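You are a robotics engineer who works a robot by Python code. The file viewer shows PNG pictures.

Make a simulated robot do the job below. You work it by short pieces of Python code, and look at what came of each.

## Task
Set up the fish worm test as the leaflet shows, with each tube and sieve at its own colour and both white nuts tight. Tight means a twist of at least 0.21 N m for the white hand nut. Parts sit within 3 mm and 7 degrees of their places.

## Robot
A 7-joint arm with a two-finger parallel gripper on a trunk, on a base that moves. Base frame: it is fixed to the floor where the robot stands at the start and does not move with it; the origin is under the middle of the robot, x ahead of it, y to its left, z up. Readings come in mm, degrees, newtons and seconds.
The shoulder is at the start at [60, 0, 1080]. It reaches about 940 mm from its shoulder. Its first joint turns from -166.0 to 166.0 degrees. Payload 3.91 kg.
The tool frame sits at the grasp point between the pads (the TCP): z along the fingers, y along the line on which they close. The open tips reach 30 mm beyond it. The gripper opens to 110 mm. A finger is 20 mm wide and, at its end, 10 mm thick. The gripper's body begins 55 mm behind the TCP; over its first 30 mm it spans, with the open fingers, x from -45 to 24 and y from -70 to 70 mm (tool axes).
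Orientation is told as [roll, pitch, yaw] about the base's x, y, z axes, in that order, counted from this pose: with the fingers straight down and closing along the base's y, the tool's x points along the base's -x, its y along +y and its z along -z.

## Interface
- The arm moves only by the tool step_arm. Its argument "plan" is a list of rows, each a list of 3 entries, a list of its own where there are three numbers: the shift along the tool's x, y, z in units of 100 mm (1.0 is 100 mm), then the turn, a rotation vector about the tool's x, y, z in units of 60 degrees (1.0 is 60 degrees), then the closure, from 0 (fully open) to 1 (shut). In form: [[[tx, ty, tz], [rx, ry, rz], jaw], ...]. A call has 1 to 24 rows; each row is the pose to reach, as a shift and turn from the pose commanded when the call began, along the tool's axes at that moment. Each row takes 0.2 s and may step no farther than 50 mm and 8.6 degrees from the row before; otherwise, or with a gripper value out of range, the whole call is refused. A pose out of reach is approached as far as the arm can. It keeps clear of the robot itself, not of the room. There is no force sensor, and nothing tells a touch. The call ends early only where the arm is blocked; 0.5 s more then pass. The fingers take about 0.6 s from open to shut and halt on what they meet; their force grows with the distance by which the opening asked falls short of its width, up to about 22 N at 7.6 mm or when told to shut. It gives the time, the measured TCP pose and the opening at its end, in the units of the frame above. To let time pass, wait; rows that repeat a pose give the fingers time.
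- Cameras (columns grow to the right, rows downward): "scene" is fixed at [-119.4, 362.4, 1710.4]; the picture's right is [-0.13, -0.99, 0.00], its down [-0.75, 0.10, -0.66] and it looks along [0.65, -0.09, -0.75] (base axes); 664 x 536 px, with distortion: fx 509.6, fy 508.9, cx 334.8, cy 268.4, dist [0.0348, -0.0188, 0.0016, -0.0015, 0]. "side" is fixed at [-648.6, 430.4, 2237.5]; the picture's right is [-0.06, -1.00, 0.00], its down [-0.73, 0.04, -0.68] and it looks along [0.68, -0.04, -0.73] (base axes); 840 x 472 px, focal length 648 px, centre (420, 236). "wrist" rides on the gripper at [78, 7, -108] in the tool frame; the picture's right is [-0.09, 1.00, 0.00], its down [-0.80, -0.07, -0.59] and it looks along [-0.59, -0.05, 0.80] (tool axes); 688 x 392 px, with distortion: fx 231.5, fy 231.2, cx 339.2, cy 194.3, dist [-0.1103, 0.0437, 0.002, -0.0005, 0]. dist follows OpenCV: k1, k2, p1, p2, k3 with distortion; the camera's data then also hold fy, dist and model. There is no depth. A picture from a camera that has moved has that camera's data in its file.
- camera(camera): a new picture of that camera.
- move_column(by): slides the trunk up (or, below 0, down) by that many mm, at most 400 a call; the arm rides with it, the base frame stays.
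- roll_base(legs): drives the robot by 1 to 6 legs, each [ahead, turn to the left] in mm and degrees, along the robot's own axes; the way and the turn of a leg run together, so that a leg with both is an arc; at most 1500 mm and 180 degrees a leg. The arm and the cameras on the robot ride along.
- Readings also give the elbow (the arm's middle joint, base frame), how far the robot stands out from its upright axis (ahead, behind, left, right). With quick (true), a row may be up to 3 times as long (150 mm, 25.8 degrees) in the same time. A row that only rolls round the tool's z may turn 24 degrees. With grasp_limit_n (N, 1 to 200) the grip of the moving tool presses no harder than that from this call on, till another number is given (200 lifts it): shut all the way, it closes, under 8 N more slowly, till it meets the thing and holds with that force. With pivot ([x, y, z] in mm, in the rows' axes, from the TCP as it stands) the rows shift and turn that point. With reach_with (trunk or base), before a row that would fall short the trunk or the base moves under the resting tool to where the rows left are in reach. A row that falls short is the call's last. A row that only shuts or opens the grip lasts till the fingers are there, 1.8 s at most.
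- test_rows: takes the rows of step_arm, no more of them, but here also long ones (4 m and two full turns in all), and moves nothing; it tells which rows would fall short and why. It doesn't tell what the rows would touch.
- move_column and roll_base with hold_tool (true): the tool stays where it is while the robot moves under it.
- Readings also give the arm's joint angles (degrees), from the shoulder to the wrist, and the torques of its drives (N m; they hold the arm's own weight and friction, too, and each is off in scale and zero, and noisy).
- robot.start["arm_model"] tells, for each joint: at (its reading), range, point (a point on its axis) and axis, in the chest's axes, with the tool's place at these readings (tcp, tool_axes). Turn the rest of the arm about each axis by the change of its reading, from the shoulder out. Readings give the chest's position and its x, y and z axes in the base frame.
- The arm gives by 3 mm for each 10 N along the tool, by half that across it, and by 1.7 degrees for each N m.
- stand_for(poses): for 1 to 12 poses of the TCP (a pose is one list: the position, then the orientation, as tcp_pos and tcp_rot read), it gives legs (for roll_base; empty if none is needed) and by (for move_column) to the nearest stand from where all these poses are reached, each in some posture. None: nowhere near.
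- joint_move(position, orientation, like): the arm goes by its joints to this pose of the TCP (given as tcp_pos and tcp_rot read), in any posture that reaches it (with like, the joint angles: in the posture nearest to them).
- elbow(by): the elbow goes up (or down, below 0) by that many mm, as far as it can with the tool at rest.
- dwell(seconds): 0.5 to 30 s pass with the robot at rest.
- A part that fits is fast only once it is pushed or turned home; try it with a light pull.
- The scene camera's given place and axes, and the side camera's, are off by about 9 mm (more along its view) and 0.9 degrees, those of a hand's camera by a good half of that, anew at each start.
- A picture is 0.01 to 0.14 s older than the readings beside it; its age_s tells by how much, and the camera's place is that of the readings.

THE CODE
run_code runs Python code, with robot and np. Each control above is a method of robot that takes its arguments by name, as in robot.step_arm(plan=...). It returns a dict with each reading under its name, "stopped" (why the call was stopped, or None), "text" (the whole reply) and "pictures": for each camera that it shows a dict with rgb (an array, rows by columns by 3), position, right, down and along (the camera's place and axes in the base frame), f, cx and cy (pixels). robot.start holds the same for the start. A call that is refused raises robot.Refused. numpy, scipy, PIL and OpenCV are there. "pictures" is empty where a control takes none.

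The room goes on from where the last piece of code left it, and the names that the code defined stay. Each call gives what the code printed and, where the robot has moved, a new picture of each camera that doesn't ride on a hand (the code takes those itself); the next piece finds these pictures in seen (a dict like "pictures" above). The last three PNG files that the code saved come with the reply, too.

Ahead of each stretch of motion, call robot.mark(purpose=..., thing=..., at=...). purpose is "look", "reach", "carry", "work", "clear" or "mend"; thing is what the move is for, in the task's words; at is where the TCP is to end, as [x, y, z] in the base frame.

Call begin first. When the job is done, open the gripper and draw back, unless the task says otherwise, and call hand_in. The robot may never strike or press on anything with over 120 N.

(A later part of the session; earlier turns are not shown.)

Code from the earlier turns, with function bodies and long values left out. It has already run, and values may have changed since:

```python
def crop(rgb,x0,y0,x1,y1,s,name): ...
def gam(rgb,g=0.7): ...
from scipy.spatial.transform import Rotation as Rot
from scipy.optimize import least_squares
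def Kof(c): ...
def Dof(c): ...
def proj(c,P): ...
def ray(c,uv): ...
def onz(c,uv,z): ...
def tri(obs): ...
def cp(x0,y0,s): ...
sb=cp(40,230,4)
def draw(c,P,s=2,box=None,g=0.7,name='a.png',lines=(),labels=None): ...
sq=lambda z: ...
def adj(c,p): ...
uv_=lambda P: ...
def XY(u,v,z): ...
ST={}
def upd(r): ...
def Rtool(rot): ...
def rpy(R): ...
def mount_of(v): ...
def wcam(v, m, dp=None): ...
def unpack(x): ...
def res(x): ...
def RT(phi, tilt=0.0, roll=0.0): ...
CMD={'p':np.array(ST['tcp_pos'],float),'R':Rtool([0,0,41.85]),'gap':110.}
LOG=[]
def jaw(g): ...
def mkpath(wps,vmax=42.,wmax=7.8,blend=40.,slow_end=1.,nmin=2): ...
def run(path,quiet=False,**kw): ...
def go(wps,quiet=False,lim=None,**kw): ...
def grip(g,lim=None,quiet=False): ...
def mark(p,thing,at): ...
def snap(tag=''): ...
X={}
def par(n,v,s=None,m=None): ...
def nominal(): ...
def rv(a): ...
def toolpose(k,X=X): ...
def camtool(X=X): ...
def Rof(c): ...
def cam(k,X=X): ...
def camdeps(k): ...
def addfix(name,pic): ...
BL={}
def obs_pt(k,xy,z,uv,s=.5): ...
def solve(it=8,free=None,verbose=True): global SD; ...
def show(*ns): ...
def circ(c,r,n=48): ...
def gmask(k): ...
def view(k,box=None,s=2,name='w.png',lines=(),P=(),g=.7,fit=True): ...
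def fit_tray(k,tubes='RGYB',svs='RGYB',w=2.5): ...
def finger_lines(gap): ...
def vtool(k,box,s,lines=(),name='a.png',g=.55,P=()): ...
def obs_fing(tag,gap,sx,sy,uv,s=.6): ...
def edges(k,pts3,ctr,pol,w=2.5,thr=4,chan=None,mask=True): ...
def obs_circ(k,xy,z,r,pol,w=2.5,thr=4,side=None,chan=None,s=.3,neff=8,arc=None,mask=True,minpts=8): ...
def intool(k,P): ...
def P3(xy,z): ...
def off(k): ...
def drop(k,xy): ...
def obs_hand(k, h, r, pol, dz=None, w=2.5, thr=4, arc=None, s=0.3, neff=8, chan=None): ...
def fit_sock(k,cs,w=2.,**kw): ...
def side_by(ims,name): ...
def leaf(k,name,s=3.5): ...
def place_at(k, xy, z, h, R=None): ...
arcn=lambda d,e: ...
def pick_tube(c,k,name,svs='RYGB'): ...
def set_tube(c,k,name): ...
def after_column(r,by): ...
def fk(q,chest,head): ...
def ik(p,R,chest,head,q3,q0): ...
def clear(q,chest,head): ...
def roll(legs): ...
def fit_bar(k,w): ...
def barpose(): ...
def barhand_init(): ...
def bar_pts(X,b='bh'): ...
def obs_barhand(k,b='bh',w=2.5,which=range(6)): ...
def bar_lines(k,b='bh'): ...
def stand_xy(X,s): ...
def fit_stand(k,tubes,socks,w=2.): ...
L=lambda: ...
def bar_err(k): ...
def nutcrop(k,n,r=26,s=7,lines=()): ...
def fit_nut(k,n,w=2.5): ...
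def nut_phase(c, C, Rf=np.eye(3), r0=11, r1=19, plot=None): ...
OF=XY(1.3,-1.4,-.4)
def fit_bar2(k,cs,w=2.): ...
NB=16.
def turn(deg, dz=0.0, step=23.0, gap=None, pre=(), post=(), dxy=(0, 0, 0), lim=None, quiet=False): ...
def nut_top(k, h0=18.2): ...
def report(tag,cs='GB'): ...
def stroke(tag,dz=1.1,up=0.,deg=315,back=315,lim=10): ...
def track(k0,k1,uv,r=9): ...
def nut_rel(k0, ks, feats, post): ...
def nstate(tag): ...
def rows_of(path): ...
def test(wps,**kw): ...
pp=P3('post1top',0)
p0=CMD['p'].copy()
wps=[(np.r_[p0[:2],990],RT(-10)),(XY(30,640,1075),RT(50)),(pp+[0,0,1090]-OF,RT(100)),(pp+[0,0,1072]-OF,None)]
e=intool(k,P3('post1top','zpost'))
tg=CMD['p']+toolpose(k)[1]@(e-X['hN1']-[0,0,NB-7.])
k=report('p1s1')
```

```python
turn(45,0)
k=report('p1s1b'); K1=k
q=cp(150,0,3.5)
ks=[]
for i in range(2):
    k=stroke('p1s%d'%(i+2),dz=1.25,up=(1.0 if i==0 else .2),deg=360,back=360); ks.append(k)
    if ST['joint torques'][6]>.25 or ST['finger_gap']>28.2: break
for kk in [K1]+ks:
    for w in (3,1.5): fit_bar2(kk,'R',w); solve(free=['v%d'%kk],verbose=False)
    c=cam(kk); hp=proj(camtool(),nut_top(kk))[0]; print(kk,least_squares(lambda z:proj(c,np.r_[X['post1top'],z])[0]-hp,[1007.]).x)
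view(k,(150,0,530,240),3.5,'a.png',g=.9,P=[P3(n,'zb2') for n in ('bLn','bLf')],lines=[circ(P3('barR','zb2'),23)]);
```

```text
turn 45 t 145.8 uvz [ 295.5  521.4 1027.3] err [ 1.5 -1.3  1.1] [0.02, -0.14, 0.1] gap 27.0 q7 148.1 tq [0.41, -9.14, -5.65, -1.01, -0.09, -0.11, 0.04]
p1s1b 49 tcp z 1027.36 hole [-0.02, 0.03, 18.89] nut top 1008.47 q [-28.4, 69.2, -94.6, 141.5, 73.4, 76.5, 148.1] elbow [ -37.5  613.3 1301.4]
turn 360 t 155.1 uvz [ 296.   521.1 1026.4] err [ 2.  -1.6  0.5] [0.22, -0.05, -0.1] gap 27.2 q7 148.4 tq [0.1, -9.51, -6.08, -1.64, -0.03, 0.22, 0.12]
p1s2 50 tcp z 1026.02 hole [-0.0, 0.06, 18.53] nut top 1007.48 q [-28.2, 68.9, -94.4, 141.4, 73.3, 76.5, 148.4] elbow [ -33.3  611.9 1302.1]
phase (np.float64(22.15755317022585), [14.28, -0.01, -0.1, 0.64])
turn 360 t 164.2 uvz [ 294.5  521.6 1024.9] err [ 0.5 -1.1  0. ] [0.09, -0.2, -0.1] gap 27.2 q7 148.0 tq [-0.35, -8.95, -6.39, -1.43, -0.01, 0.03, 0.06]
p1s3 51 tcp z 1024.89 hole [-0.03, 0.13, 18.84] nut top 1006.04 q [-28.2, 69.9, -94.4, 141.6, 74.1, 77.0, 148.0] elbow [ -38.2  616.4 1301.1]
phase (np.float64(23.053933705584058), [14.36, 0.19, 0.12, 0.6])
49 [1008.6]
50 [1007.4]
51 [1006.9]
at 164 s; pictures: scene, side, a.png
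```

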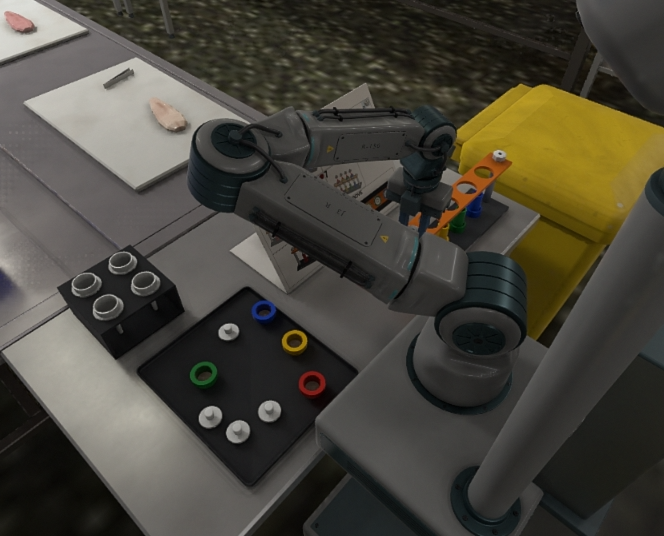

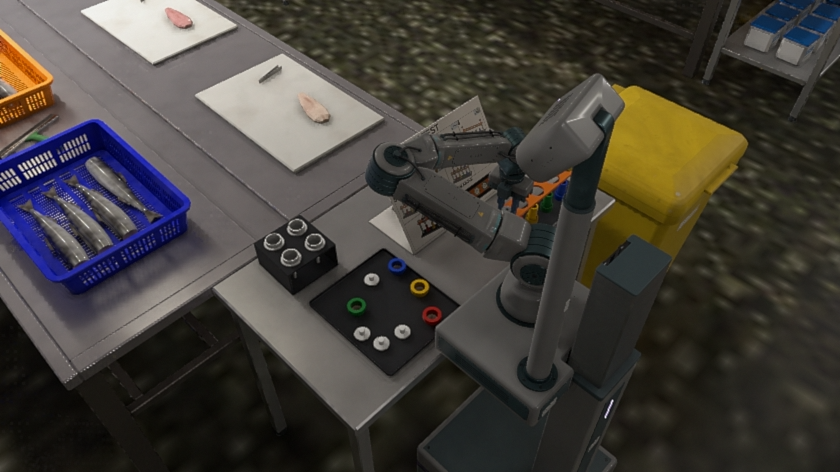

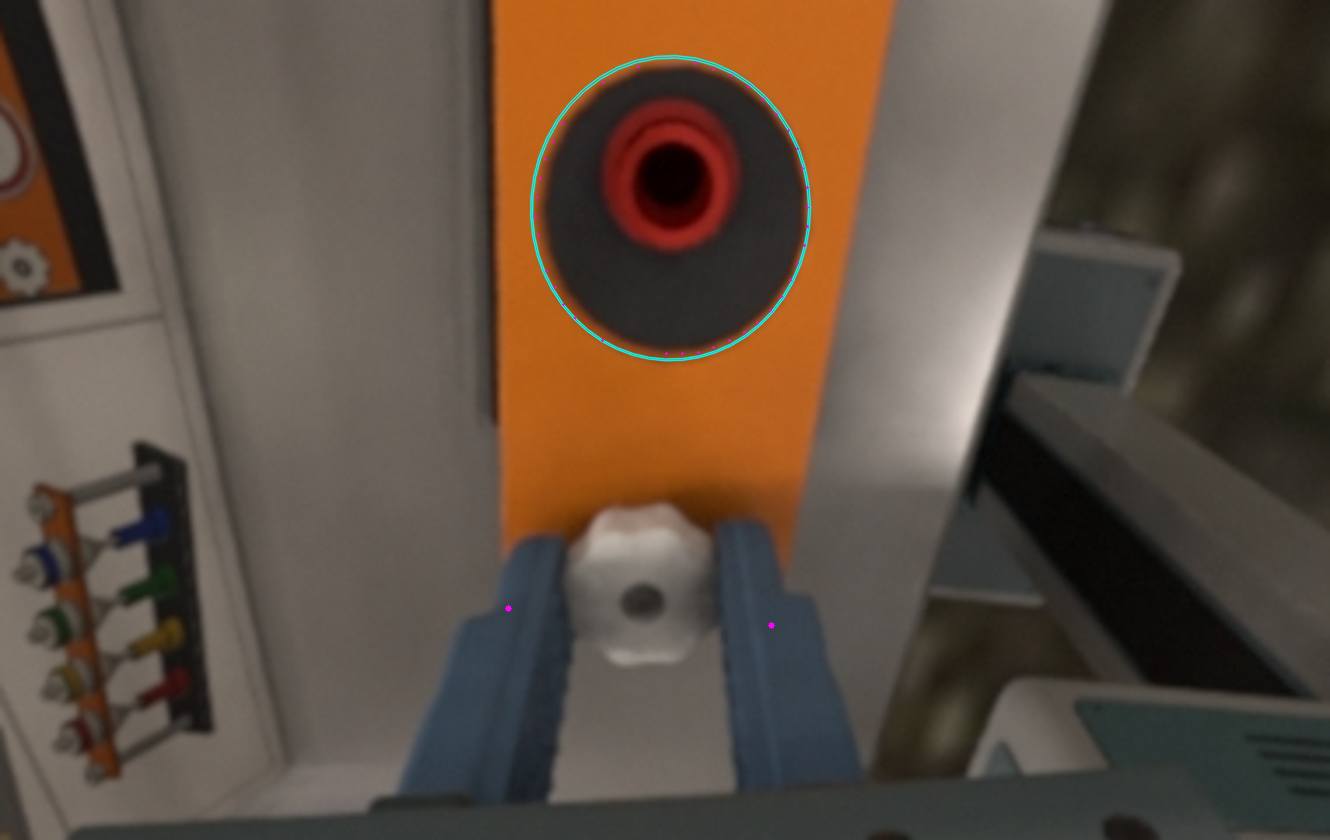

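```python
turn(-360,0,gap=37,pre=[37],post=[10],lim=16,quiet=True)
done=0
for d in (215,55,45,45):
    r=turn(d,d*1.25/360); done+=d
    if r['joint torques'][6]>.27 or r['finger_gap']>27.9: break
print(done); k=nstate('p1s4')
view(k,(150,0,530,240),3.5,'a.png',g=.9,P=[P3(n,'zb2') for n in ('bLn','bLf')],lines=[circ(P3('barR','zb2'),23)]);
```

```text
turn 215 t 172.0 uvz [ 295.6  520.9 1023.5] err [ 1.6 -1.8 -0.6] [-0.07, -0.12, 0.0] gap 27.3 q7 13.3 tq [0.37, -8.32, -4.66, -2.05, 0.24, 0.26, 0.03]
turn 55 t 173.3 uvz [ 295.6  520.9 1023.3] err [ 1.6 -1.8 -0.7] [-0.2, -0.1, 0.2] gap 27.3 q7 62.9 tq [-0.38, -7.94, -6.23, -1.6, 0.19, -0.09, 0.1]
turn 45 t 174.3 uvz [ 295.6  520.9 1023.1] err [ 1.6 -1.8 -0.7] [0.01, -0.1, 0.2] gap 27.3 q7 105.1 tq [-0.17, -8.52, -5.96, -1.63, 0.05, 0.11, 0.11]
turn 45 t 175.3 uvz [ 295.6  520.9 1023. ] err [ 1.6 -1.8 -0.6] [0.06, 0.08, 0.2] gap 27.3 q7 147.9 tq [0.28, -9.44, -6.0, -1.48, 0.08, 0.23, 0.2]
360
p1s4 52 phase in tool 23.6 nut angle cw 16.7 hole [-0.0, 0.1, 18.9]
at 175 s; pictures: scene, side, a.png
```

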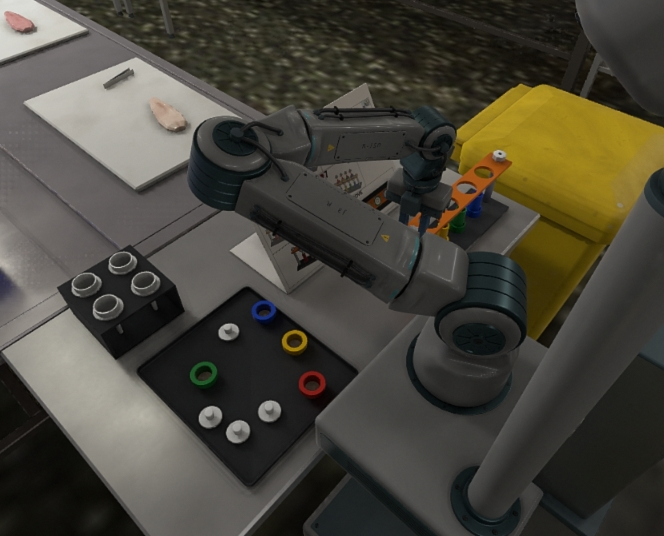

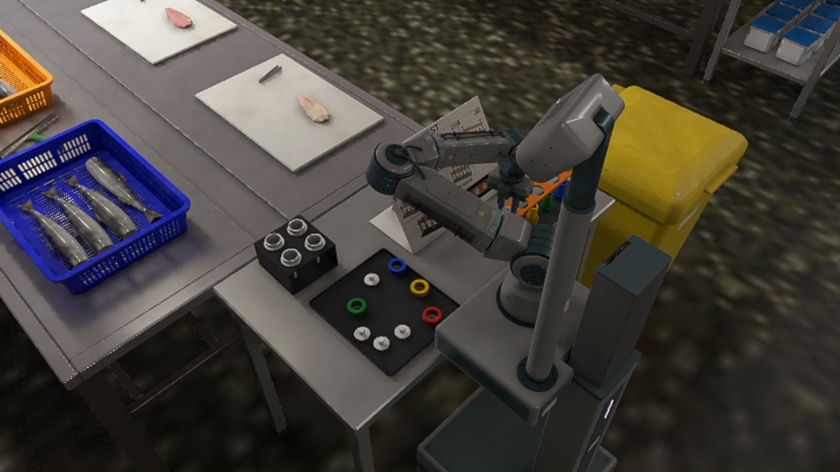

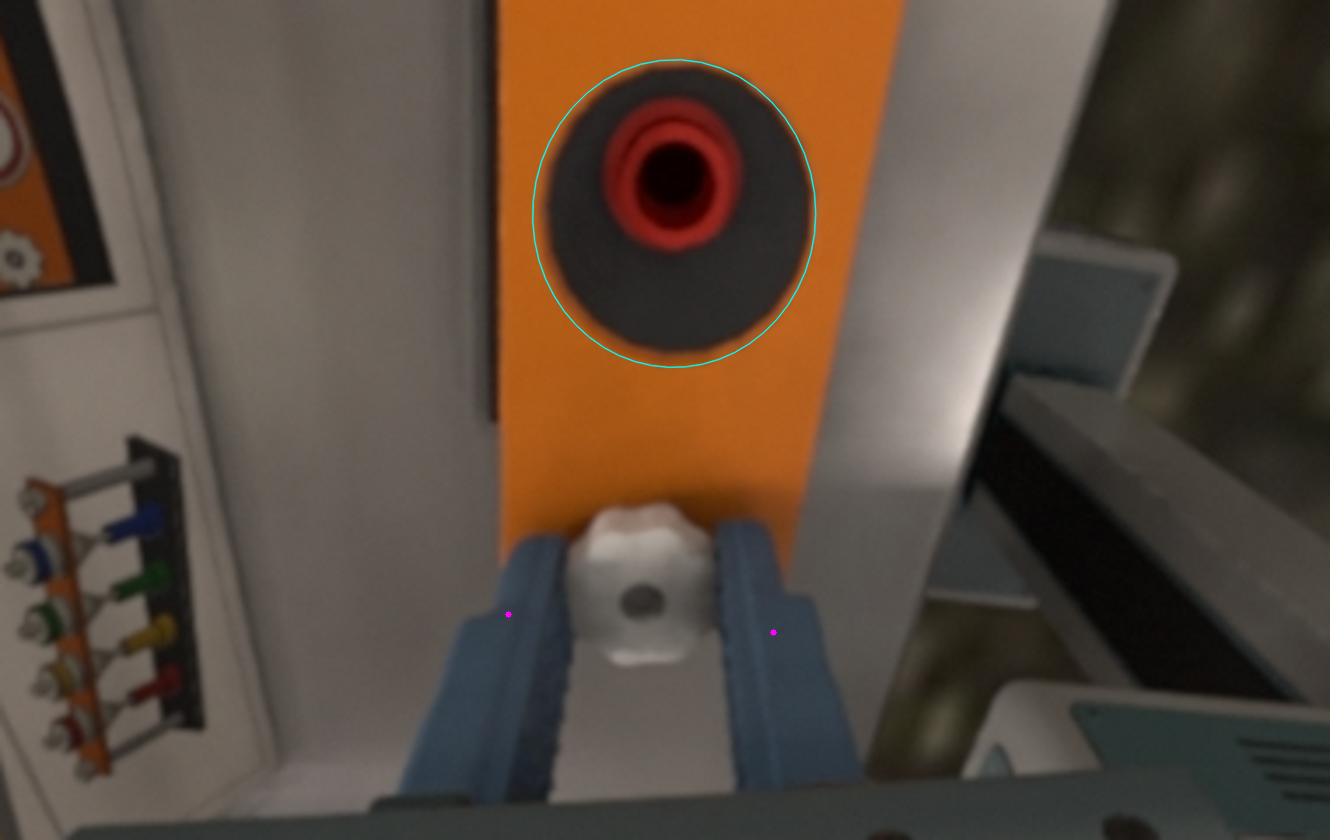

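```python
r=turn(16,0,step=8)
k=nstate('p1s4b')
```

```text
turn 16 t 176.1 uvz [ 295.6  521.  1023. ] err [ 1.6 -1.7 -0.6] [0.0, 0.0, 0.6] gap 27.3 q7 163.1 tq [0.34, -9.52, -6.58, -1.36, 0.22, 0.2, 0.36]
p1s4b 53 phase in tool 24.7 nut angle cw 33.3 hole [0.0, 0.1, 18.7]
at 176 s; pictures: scene, side
```

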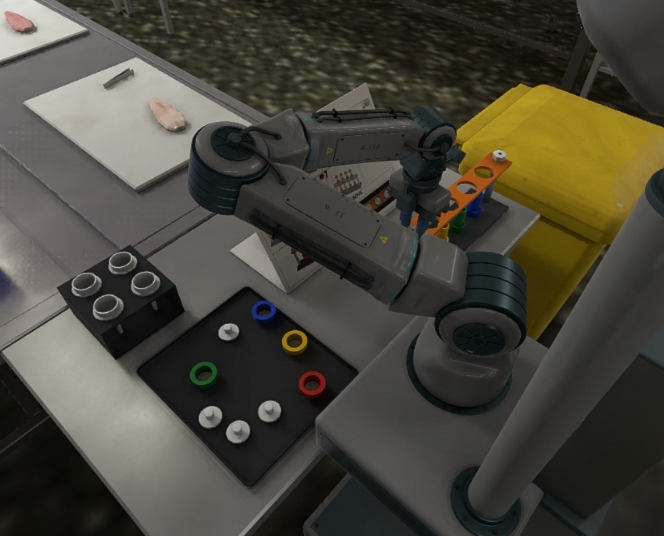

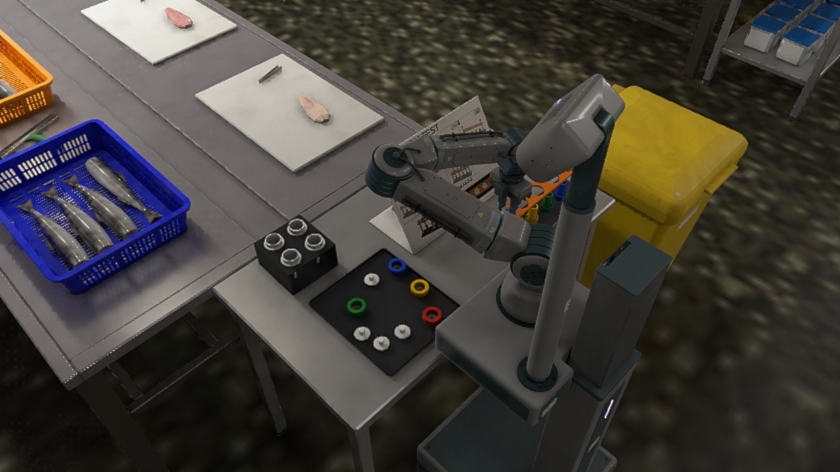

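```python
r=turn(7,0,step=8)
k=nstate('p1s4c')
print('idle j7 torque',np.round(np.mean([l['tq'][6] for l in LOG]),3),np.round(np.std([l['tq'][6] for l in LOG]),3))
view(k,(150,0,530,240),3.5,'a.png',g=.9,P=[P3(n,'zb2') for n in ('bLn','bLf')]+[P3('baseC1','zbase'),P3('baseC2','zbase')],lines=[circ(P3('barR','zb2'),23),circ(P3('barY','zb2'),23)]);
view(15,(140,160,290,260),7,'b.png',g=.9);view(19,(490,60,688,190),6,'c.png',g=.9);
```

```text
turn 7 t 176.6 uvz [ 296.2  520.7 1024.1] err [ 2.2 -2.1  0.5] [0.14, -0.04, 0.7] gap 27.8 q7 169.8 tq [0.6, -9.27, -6.41, -1.44, 0.16, 0.05, 0.57]
p1s4c 54 phase in tool 23.1 nut angle cw 38.7 hole [0.0, -0.1, 19.7]
idle j7 torque 0.042 0.051
at 177 s; pictures: scene, side, a.png, b.png, c.png
```

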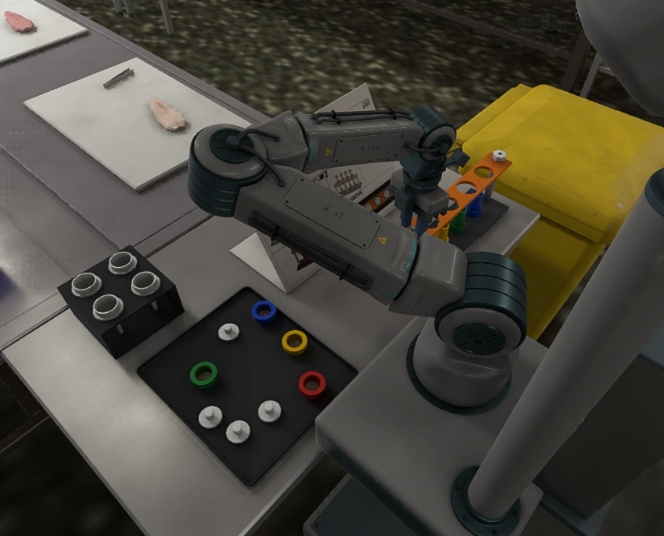

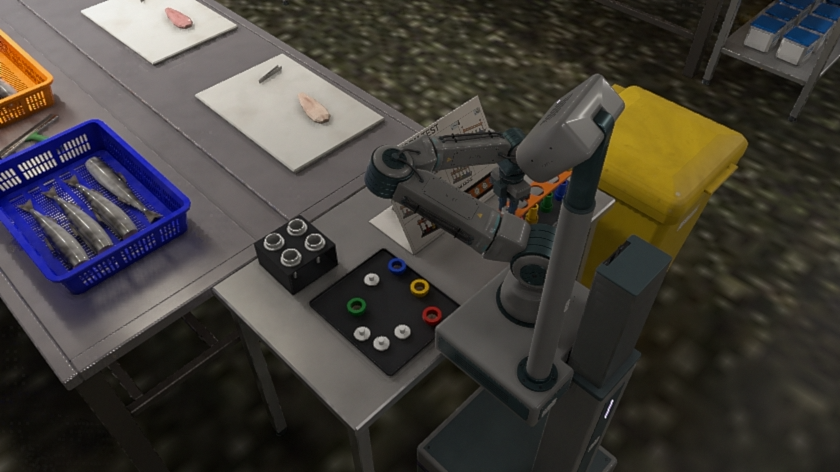

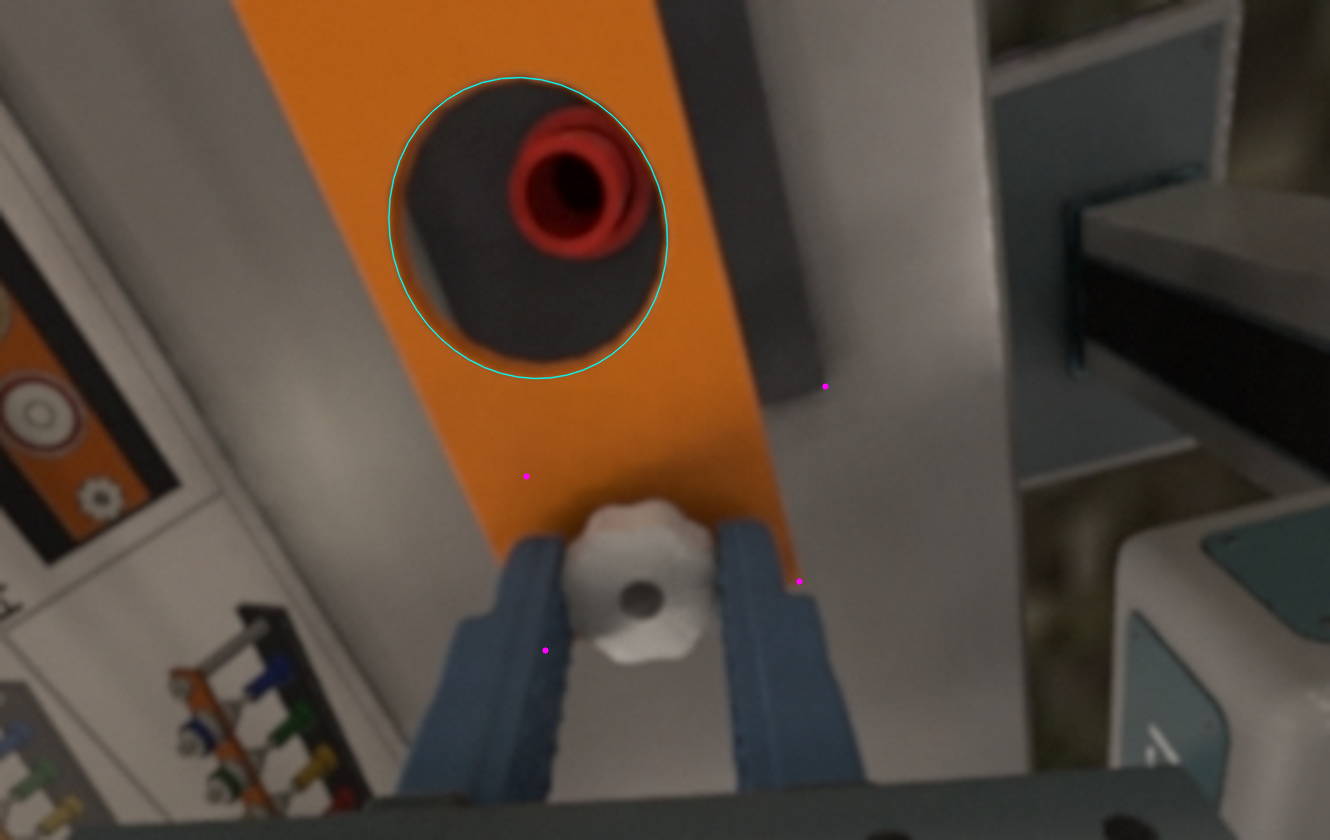

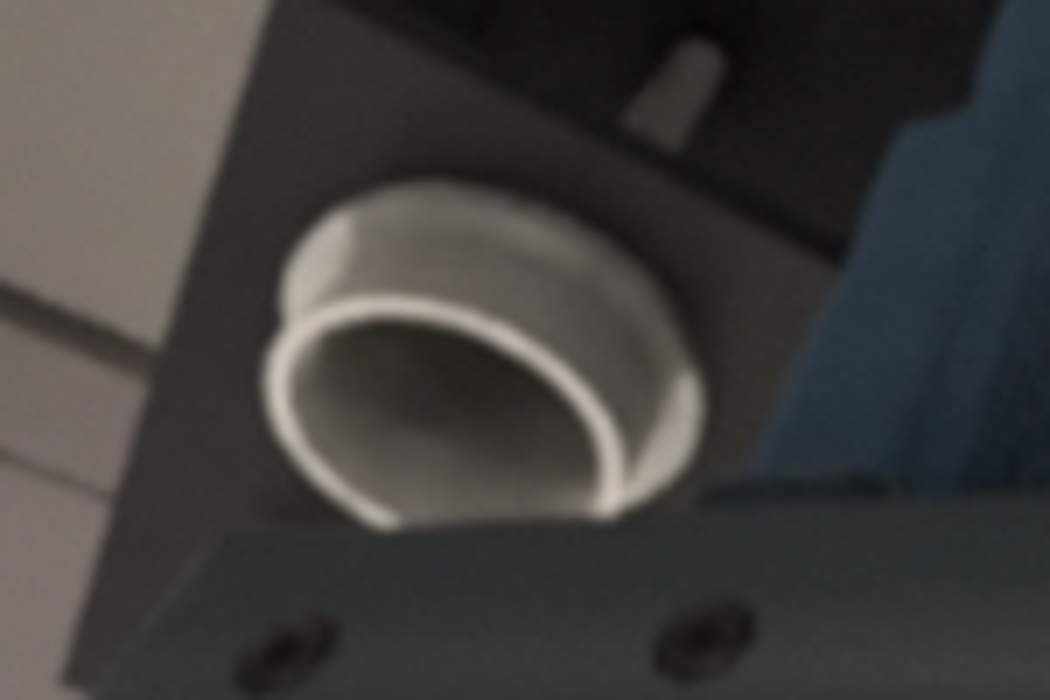

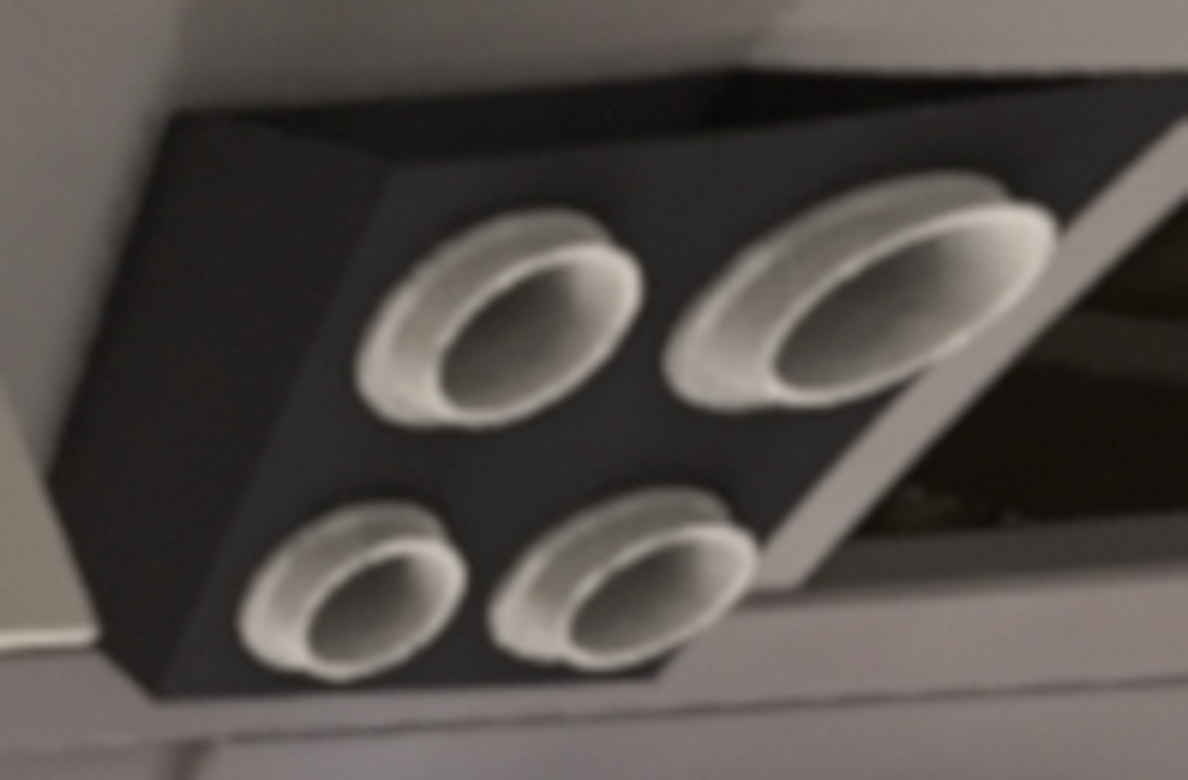

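```python
q=cp(490,60,6)
for n,uv in dict(f2=q(535,332),f3=q(908,302),f1=q(384,610),f4=q(662,597)).items(): obs_pt(19,n,'zf',uv,1.)
obs_pt(15,'f2','zf',cp(140,160,7)(445,428),1.2)
par('rfi',20.); par('rfo',22.); par('rfl',27.); par('zfl',938.)
solve(); show('f1','f2','f3','f4','zf')
def fit_fun(k,ns,w=2.):
    for n in ns:
        obs_circ(k,n,'zf','rfi',1,w,side='near'); obs_circ(k,n,'zf','rfo',-1,w,side='far')
        cp_=cam(k)['position']; d=(cp_-P3(n,0))[:2]; d/=np.linalg.norm(d)
        obs_circ(k,n,'zfl','rfl',-1,w*1.5,arc=lambda dd,e,d=d:dd[:,:2]@d>.2)
for w in (3,2,1.5):
    fit_fun(19,['f1','f2','f3','f4'],w); fit_fun(15,['f2'],w); solve()
show('f1','f2','f3','f4','zf','rfi','rfo','rfl','zfl')
c=cam(15); uv=cp(140,160,7)(698,62); print('stem tip',least_squares(lambda z:proj(c,np.r_[X['f2'],z])[0]-uv,[880.]).x)
c=cam('S'); 
for n,uv in (('f2',sb(463,313)),('f3',sb(324,407))): print('stem tip',least_squares(lambda z:proj(c,np.r_[X[n],z])[0]-uv,[880.]).x)
view(15,(140,160,290,260),7,'b.png',g=.9);view(19,(490,60,688,190),6,'c.png',g=.9);
```

```text
cost 613.6 step 0.015 mount [-1.46, 3.13, -0.08, 0.09, 0.04, -0.37] [0.18, 0.11, 0.6, 0.03, 0.04, 0.03]
  f1 [612.36, 703.69] uv [-118.04, 925.33] sd [1.22, 1.11]
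  f2 [553.11, 651.15] uv [-118.22, 846.14] sd [0.92, 0.86]
  f3 [502.01, 711.68] uv [-197.41, 848.25] sd [0.87, 1.05]
  f4 [561.74, 763.08] uv [-196.06, 927.04] sd [1.09, 1.12]
  zf [953.25] sd [1.02]
cost 657.9 step 0.014 mount [-1.44, 3.13, -0.07, 0.08, 0.04, -0.37] [0.18, 0.11, 0.6, 0.03, 0.04, 0.03]
cost 655.0 step 0.012 mount [-1.44, 3.13, -0.07, 0.08, 0.03, -0.37] [0.18, 0.11, 0.6, 0.03, 0.04, 0.03]
cost 654.7 step 0.009 mount [-1.44, 3.13, -0.07, 0.08, 0.03, -0.37] [0.18, 0.11, 0.6, 0.03, 0.04, 0.03]
  f1 [613.62, 704.99] uv [-118.17, 927.13] sd [0.6, 0.57]
  f2 [554.52, 652.81] uv [-118.53, 848.29] sd [0.52, 0.43]
  f3 [503.17, 713.37] uv [-197.91, 850.24] sd [0.56, 0.56]
  f4 [563.25, 764.25] uv [-195.93, 928.94] sd [0.62, 0.63]
  zf [951.87] sd [0.83]
  rfi [19.39] sd [0.16]
  rfo [21.97] sd [0.16]
  rfl [26.86] sd [0.33]
  zfl [937.66] sd [0.94]
stem tip [860.9]
stem tip [861.5]
stem tip [860.9]
at 177 s; pictures: b.png, c.png
```

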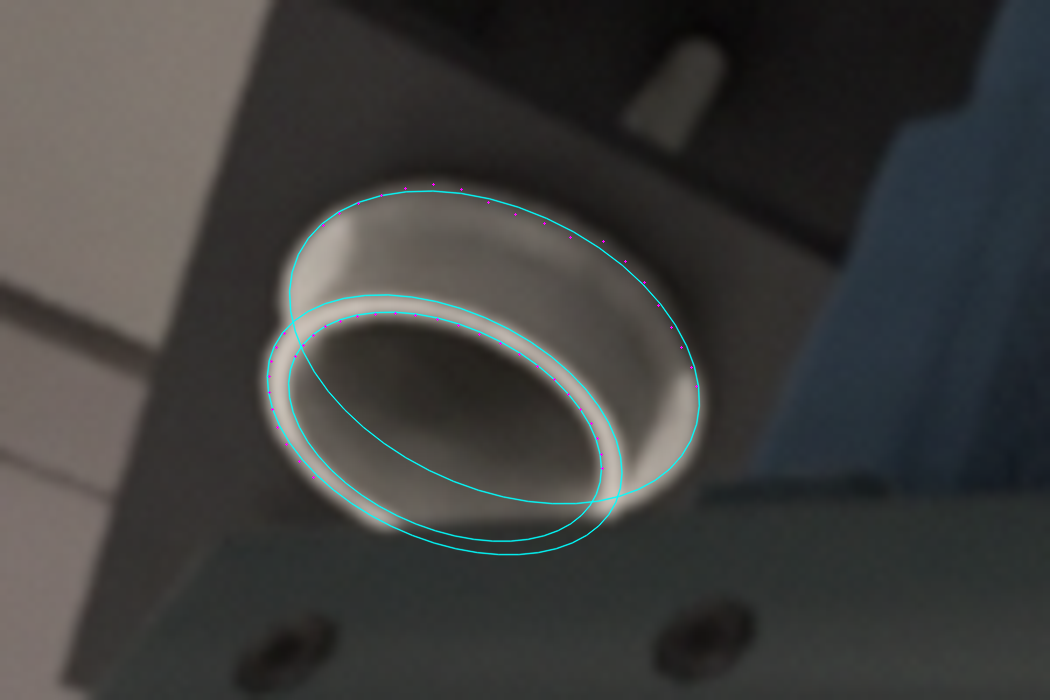

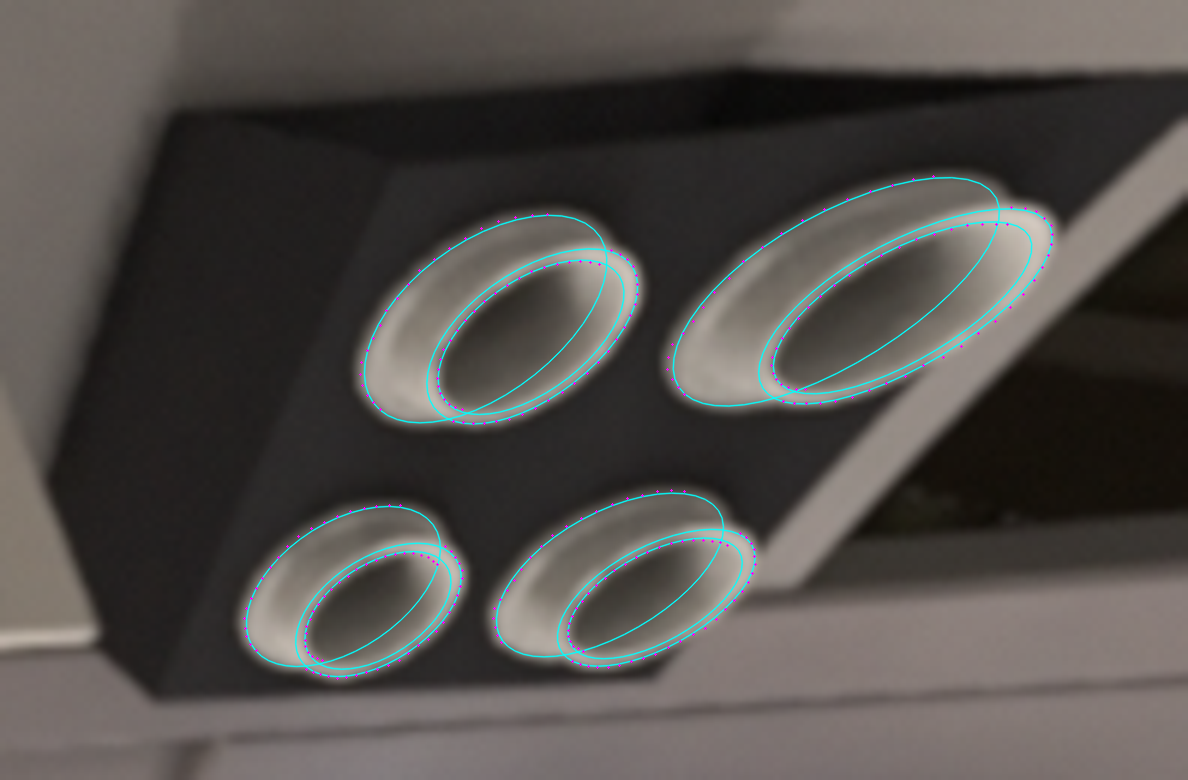

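```python
mark('clear','white nut',CMD['p']+[0,0,55])
run([(CMD['p'],CMD['R'],44.)],grasp_limit_n=200,quiet=True)
f=P3('f2',0); p0=CMD['p'].copy(); OF=XY(1.5,-1.5,-.6)
mark('reach','funnel',f+[0,0,972])
wps=[(p0+[0,0,60],RT(-272)),(XY(90,650,1095),RT(-185),56),(f+[0,0,1060]-OF,RT(-100),60),(f+[0,0,1015]-OF,RT(-100))]
test(wps)
go(wps,blend=45,vmax=46,wmax=8.3)
k=snap('aboveF2'); nominal()
for w in (3,1.5): fit_fun(k,['f1','f2','f3','f4'],w); solve()
show('zf','rfi','rfo','rfl','zfl'); print(k,intool(k,P3('f2','zf')),off(k))
view(k,None,2,'w.png');
```

```text
rows 24 t 182.4 uvz [-119.4  847.7 1013.2] err [ 0.6 -2.1 -2.4] [-0.03, -0.14, -0.3] gap 59.8 q [-57.3, 69.2, -71.1, 80.6, 65.6, 76.0, 83.7] tq [-0.24, -16.0, -7.68, -2.02, 0.11, 0.02, 0.0] chestz 1162.8
cost 684.8 step 0.01 mount [-1.43, 3.13, -0.08, 0.08, 0.04, -0.37] [0.17, 0.11, 0.59, 0.03, 0.04, 0.03]
cost 674.8 step 0.009 mount [-1.43, 3.13, -0.08, 0.08, 0.04, -0.37] [0.17, 0.11, 0.59, 0.03, 0.04, 0.03]
  zf [952.08] sd [0.7]
  rfi [19.63] sd [0.08]
  rfo [21.88] sd [0.11]
  rfl [26.75] sd [0.1]
  zfl [937.74] sd [0.73]
55 [-0.1  0.2 61.5] [-0.8 -2.1 -2. ]
at 182 s; pictures: scene, side, w.png
```

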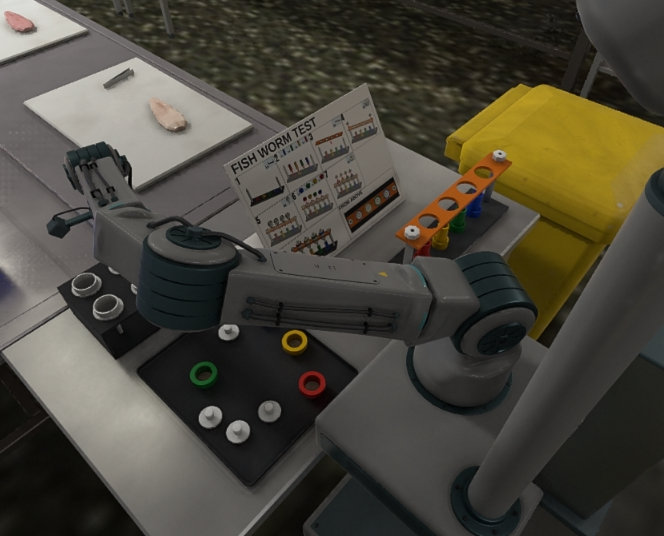

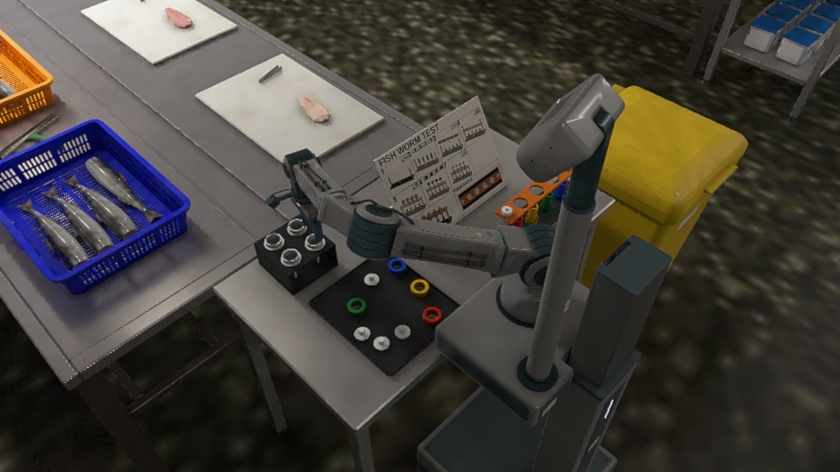

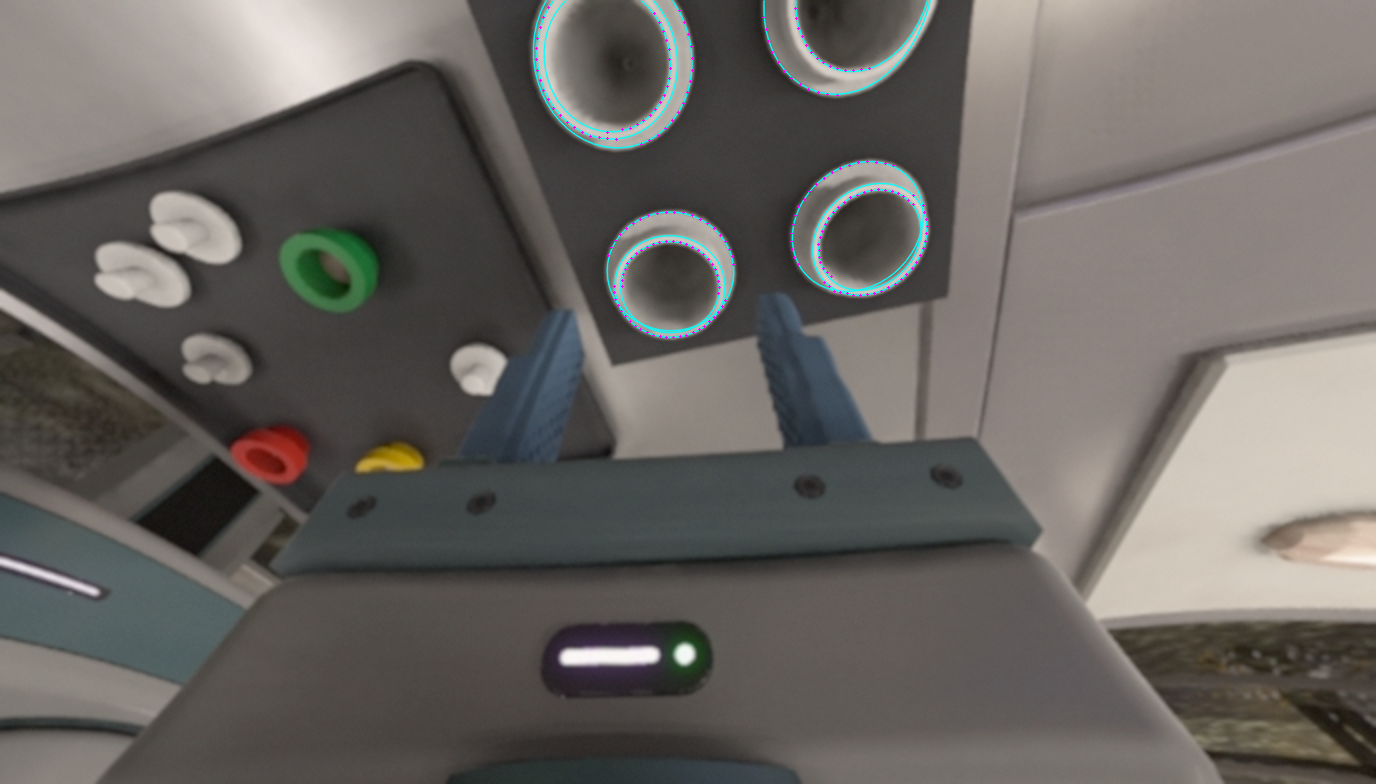

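```python
def grab_fun(n,k,h):
    e=intool(k,P3(n,'zf')); assert np.hypot(*e[:2])<5
    tg=CMD['p']+toolpose(k)[1]@(e-[0,0,20.3])
    mark('reach','funnel',tg)
    go([(tg,None,56)],vmax=24,quiet=True); grip(38)
    k=snap('grip'+n); nominal(); par(h,[0,0,20.3],[50,.2,50]); BL[h+'z']=([h,'zf','v%d'%k],lambda X,k=k:(toolpose(k,X)[0][2]-X[h][2]-X['zf'])/.2)
    for w in (3,1.5):
        obs_hand(k,h,'rfi',1,w=w,arc=lambda d:d[:,0]>-.1); obs_hand(k,h,'rfo',-1,w=w,arc=lambda d:d[:,0]<-.5); solve(free=[h,'v%d'%k],verbose=False)
    show(h); assert 42<ST['finger_gap']<45.5
    return k
def carry_fun(c,phi0,phi1):
    t=P3('bar'+c,0); p0=CMD['p'].copy(); mark('carry','funnel',t+[0,0,1022])
    wps=[(np.r_[p0[:2],1100],None),(XY(110,640,1145),RT((phi0+phi1)/2)),(t+[0,0,1145]-OF,RT(phi1)),(t+[0,0,1108]-OF,None)]
    test(wps); go(wps,blend=28,vmax=44)
    k=snap('over'+c); nominal(); return k
k1=grab_fun('f2',55,'hf2')
k=carry_fun('B',-100,-45)
for w in (3,1.5): fit_bar2(k,'RYG',w); solve(verbose=False)
print(k,intool(k,P3('barB','zb2')),intool(k,P3('inB','zin')),off(k))
def fun_lines(k,h):
    p,R=toolpose(k); return [circ(X[h]+[0,0,z],r)@R.T+p for z,r in((0,22),(14.3,26.8),(91,4.5))]
view(k1,(220,60,460,240),4,'a.png',lines=fun_lines(k1,'hf2'));
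view(k,None,2,'w.png',lines=fun_lines(k,'hf2')+[circ(P3('barB','zb2'),23),circ(P3('inB','zin'),9.5)]);
```

```text
rows 1 t 184.1 uvz [-118.   847.2  973.9] err [ 1.7 -2.9 -0.5] [-0.17, -0.11, 0.3] gap 42.9 q [-56.9, 72.1, -69.0, 81.3, 68.1, 73.0, 82.2] tq [-0.27, -15.35, -7.41, -1.55, 0.08, -0.01, 0.05] chestz 1163.0
  hf2 [-0.55, 0.04, 21.69] sd [0.26, 0.13, 0.42]
rows 22 t 189.1 uvz [ 571.9  522.8 1107.2] err [ 0.5 -2.5 -1.4] [-0.19, 0.11, -0.3] gap 42.9 q [25.1, 41.7, -57.1, 95.1, 37.9, 64.7, -47.2] tq [-0.1, -12.68, -5.43, -3.64, 0.0, 0.12, 0.12] chestz 1166.7
57 [ -1.4  -0.7 121.3] [ -1.6  -0.5 182.6] [-1.3 -0.9 -1.5]
at 189 s; pictures: scene, side, a.png, w.png
```

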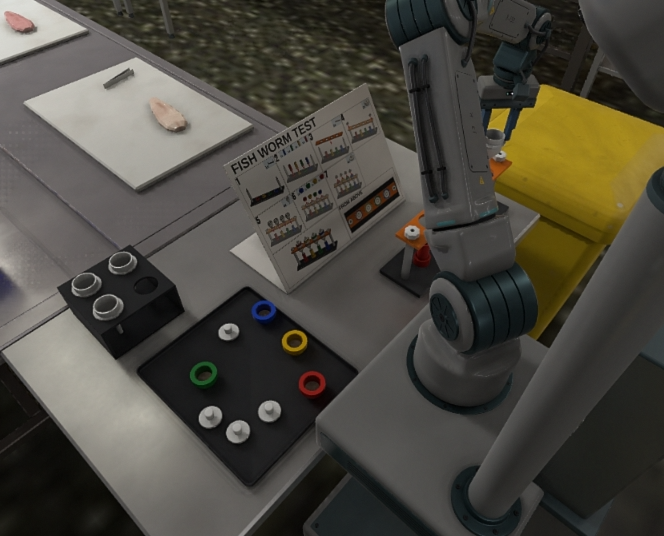

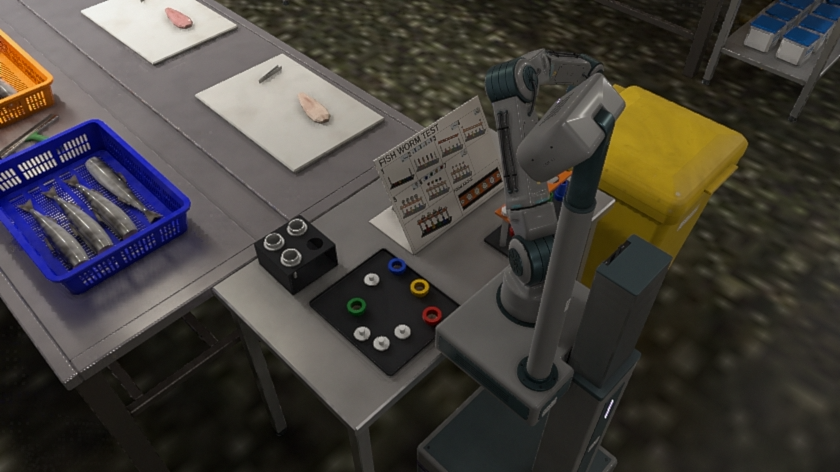

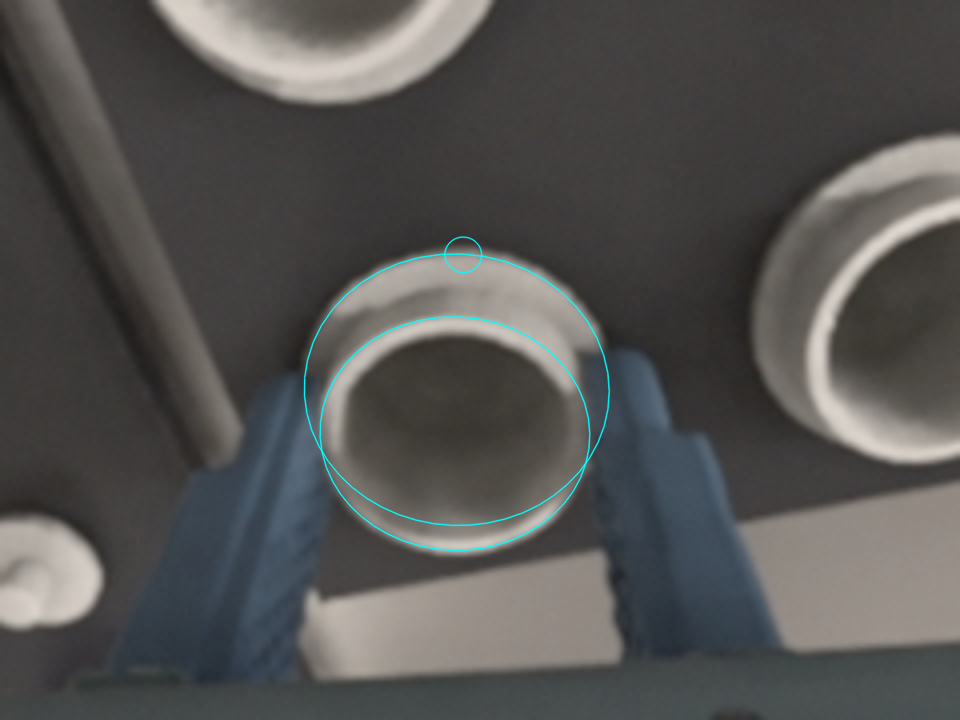

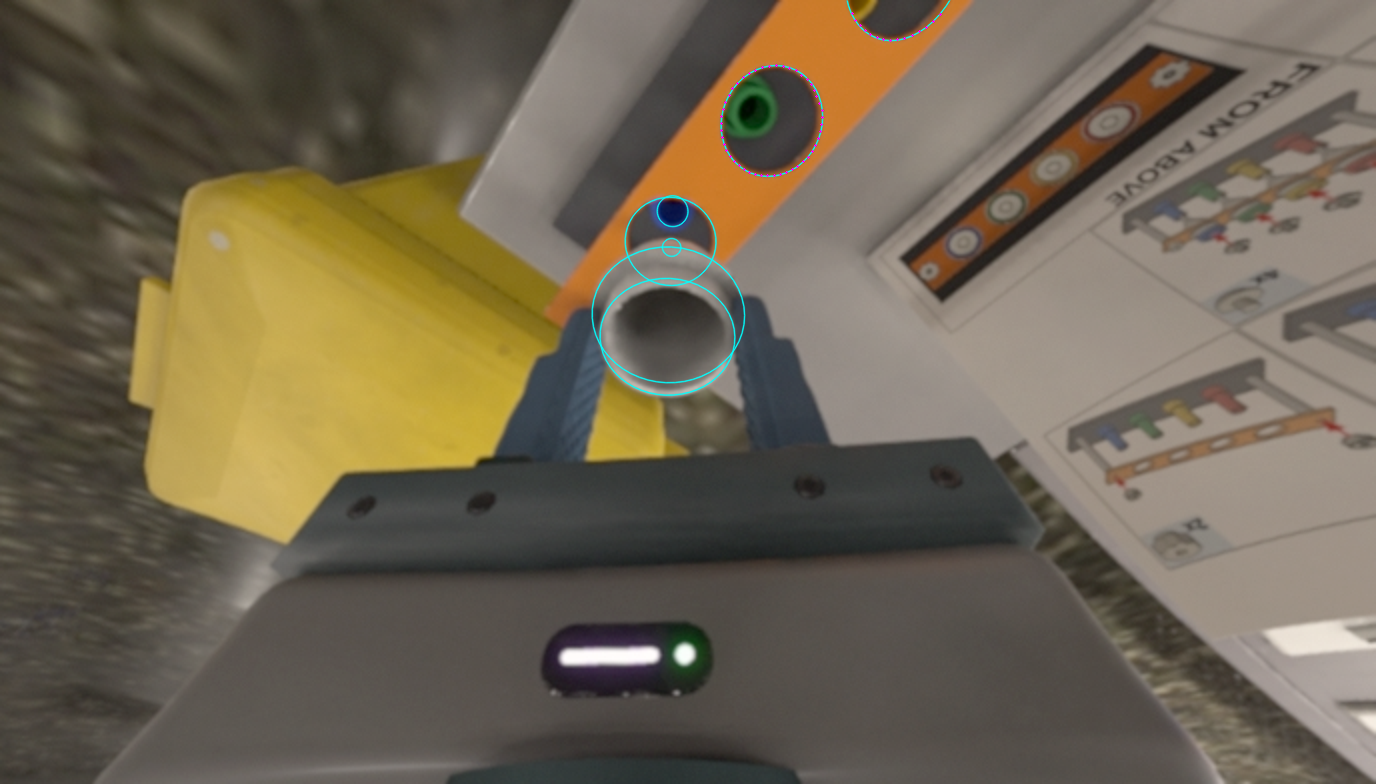

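```python
def set_fun(c,k,h):
    e=intool(k,P3('bar'+c,'zb2')); assert np.hypot(*e[:2])<4
    tg=CMD['p']+toolpose(k)[1]@(e-X[h]-[0,0,14.3-.8])
    go([(tg+[0,0,45],None),(tg,None)],vmax=24,slow_end=2.2,blend=5)
    k2=snap('funIn'+c); nominal(); zt=toolpose(k2)[0][2]-X[h][2]; print('funnel top',round(zt,2),off(k2))
    return k2,zt
k2,zt=set_fun('B',57,'hf2')
for w in (3,1.5): fit_bar2(k2,'G',w); solve(verbose=False)
print(intool(k2,P3('barB','zb2')))
view(k2,(200,40,480,240),4.5,'a.png',lines=fun_lines(k2,'hf2')[:2]);
```

```text
rows 6 t 190.6 uvz [ 573.8  523.6 1023.9] err [ 1.1 -1.4  1.5] [-0.11, -0.09, -0.3] gap 42.9 q [28.7, 48.0, -51.2, 98.3, 44.1, 56.1, -51.3] tq [0.13, -12.13, -4.48, -2.93, -0.07, 0.21, 0.05] chestz 1166.3
funnel top 1002.12 [-0.3 -2.   1.3]
[ 0.4  0.6 37.5]
at 191 s; pictures: scene, side, a.png
```

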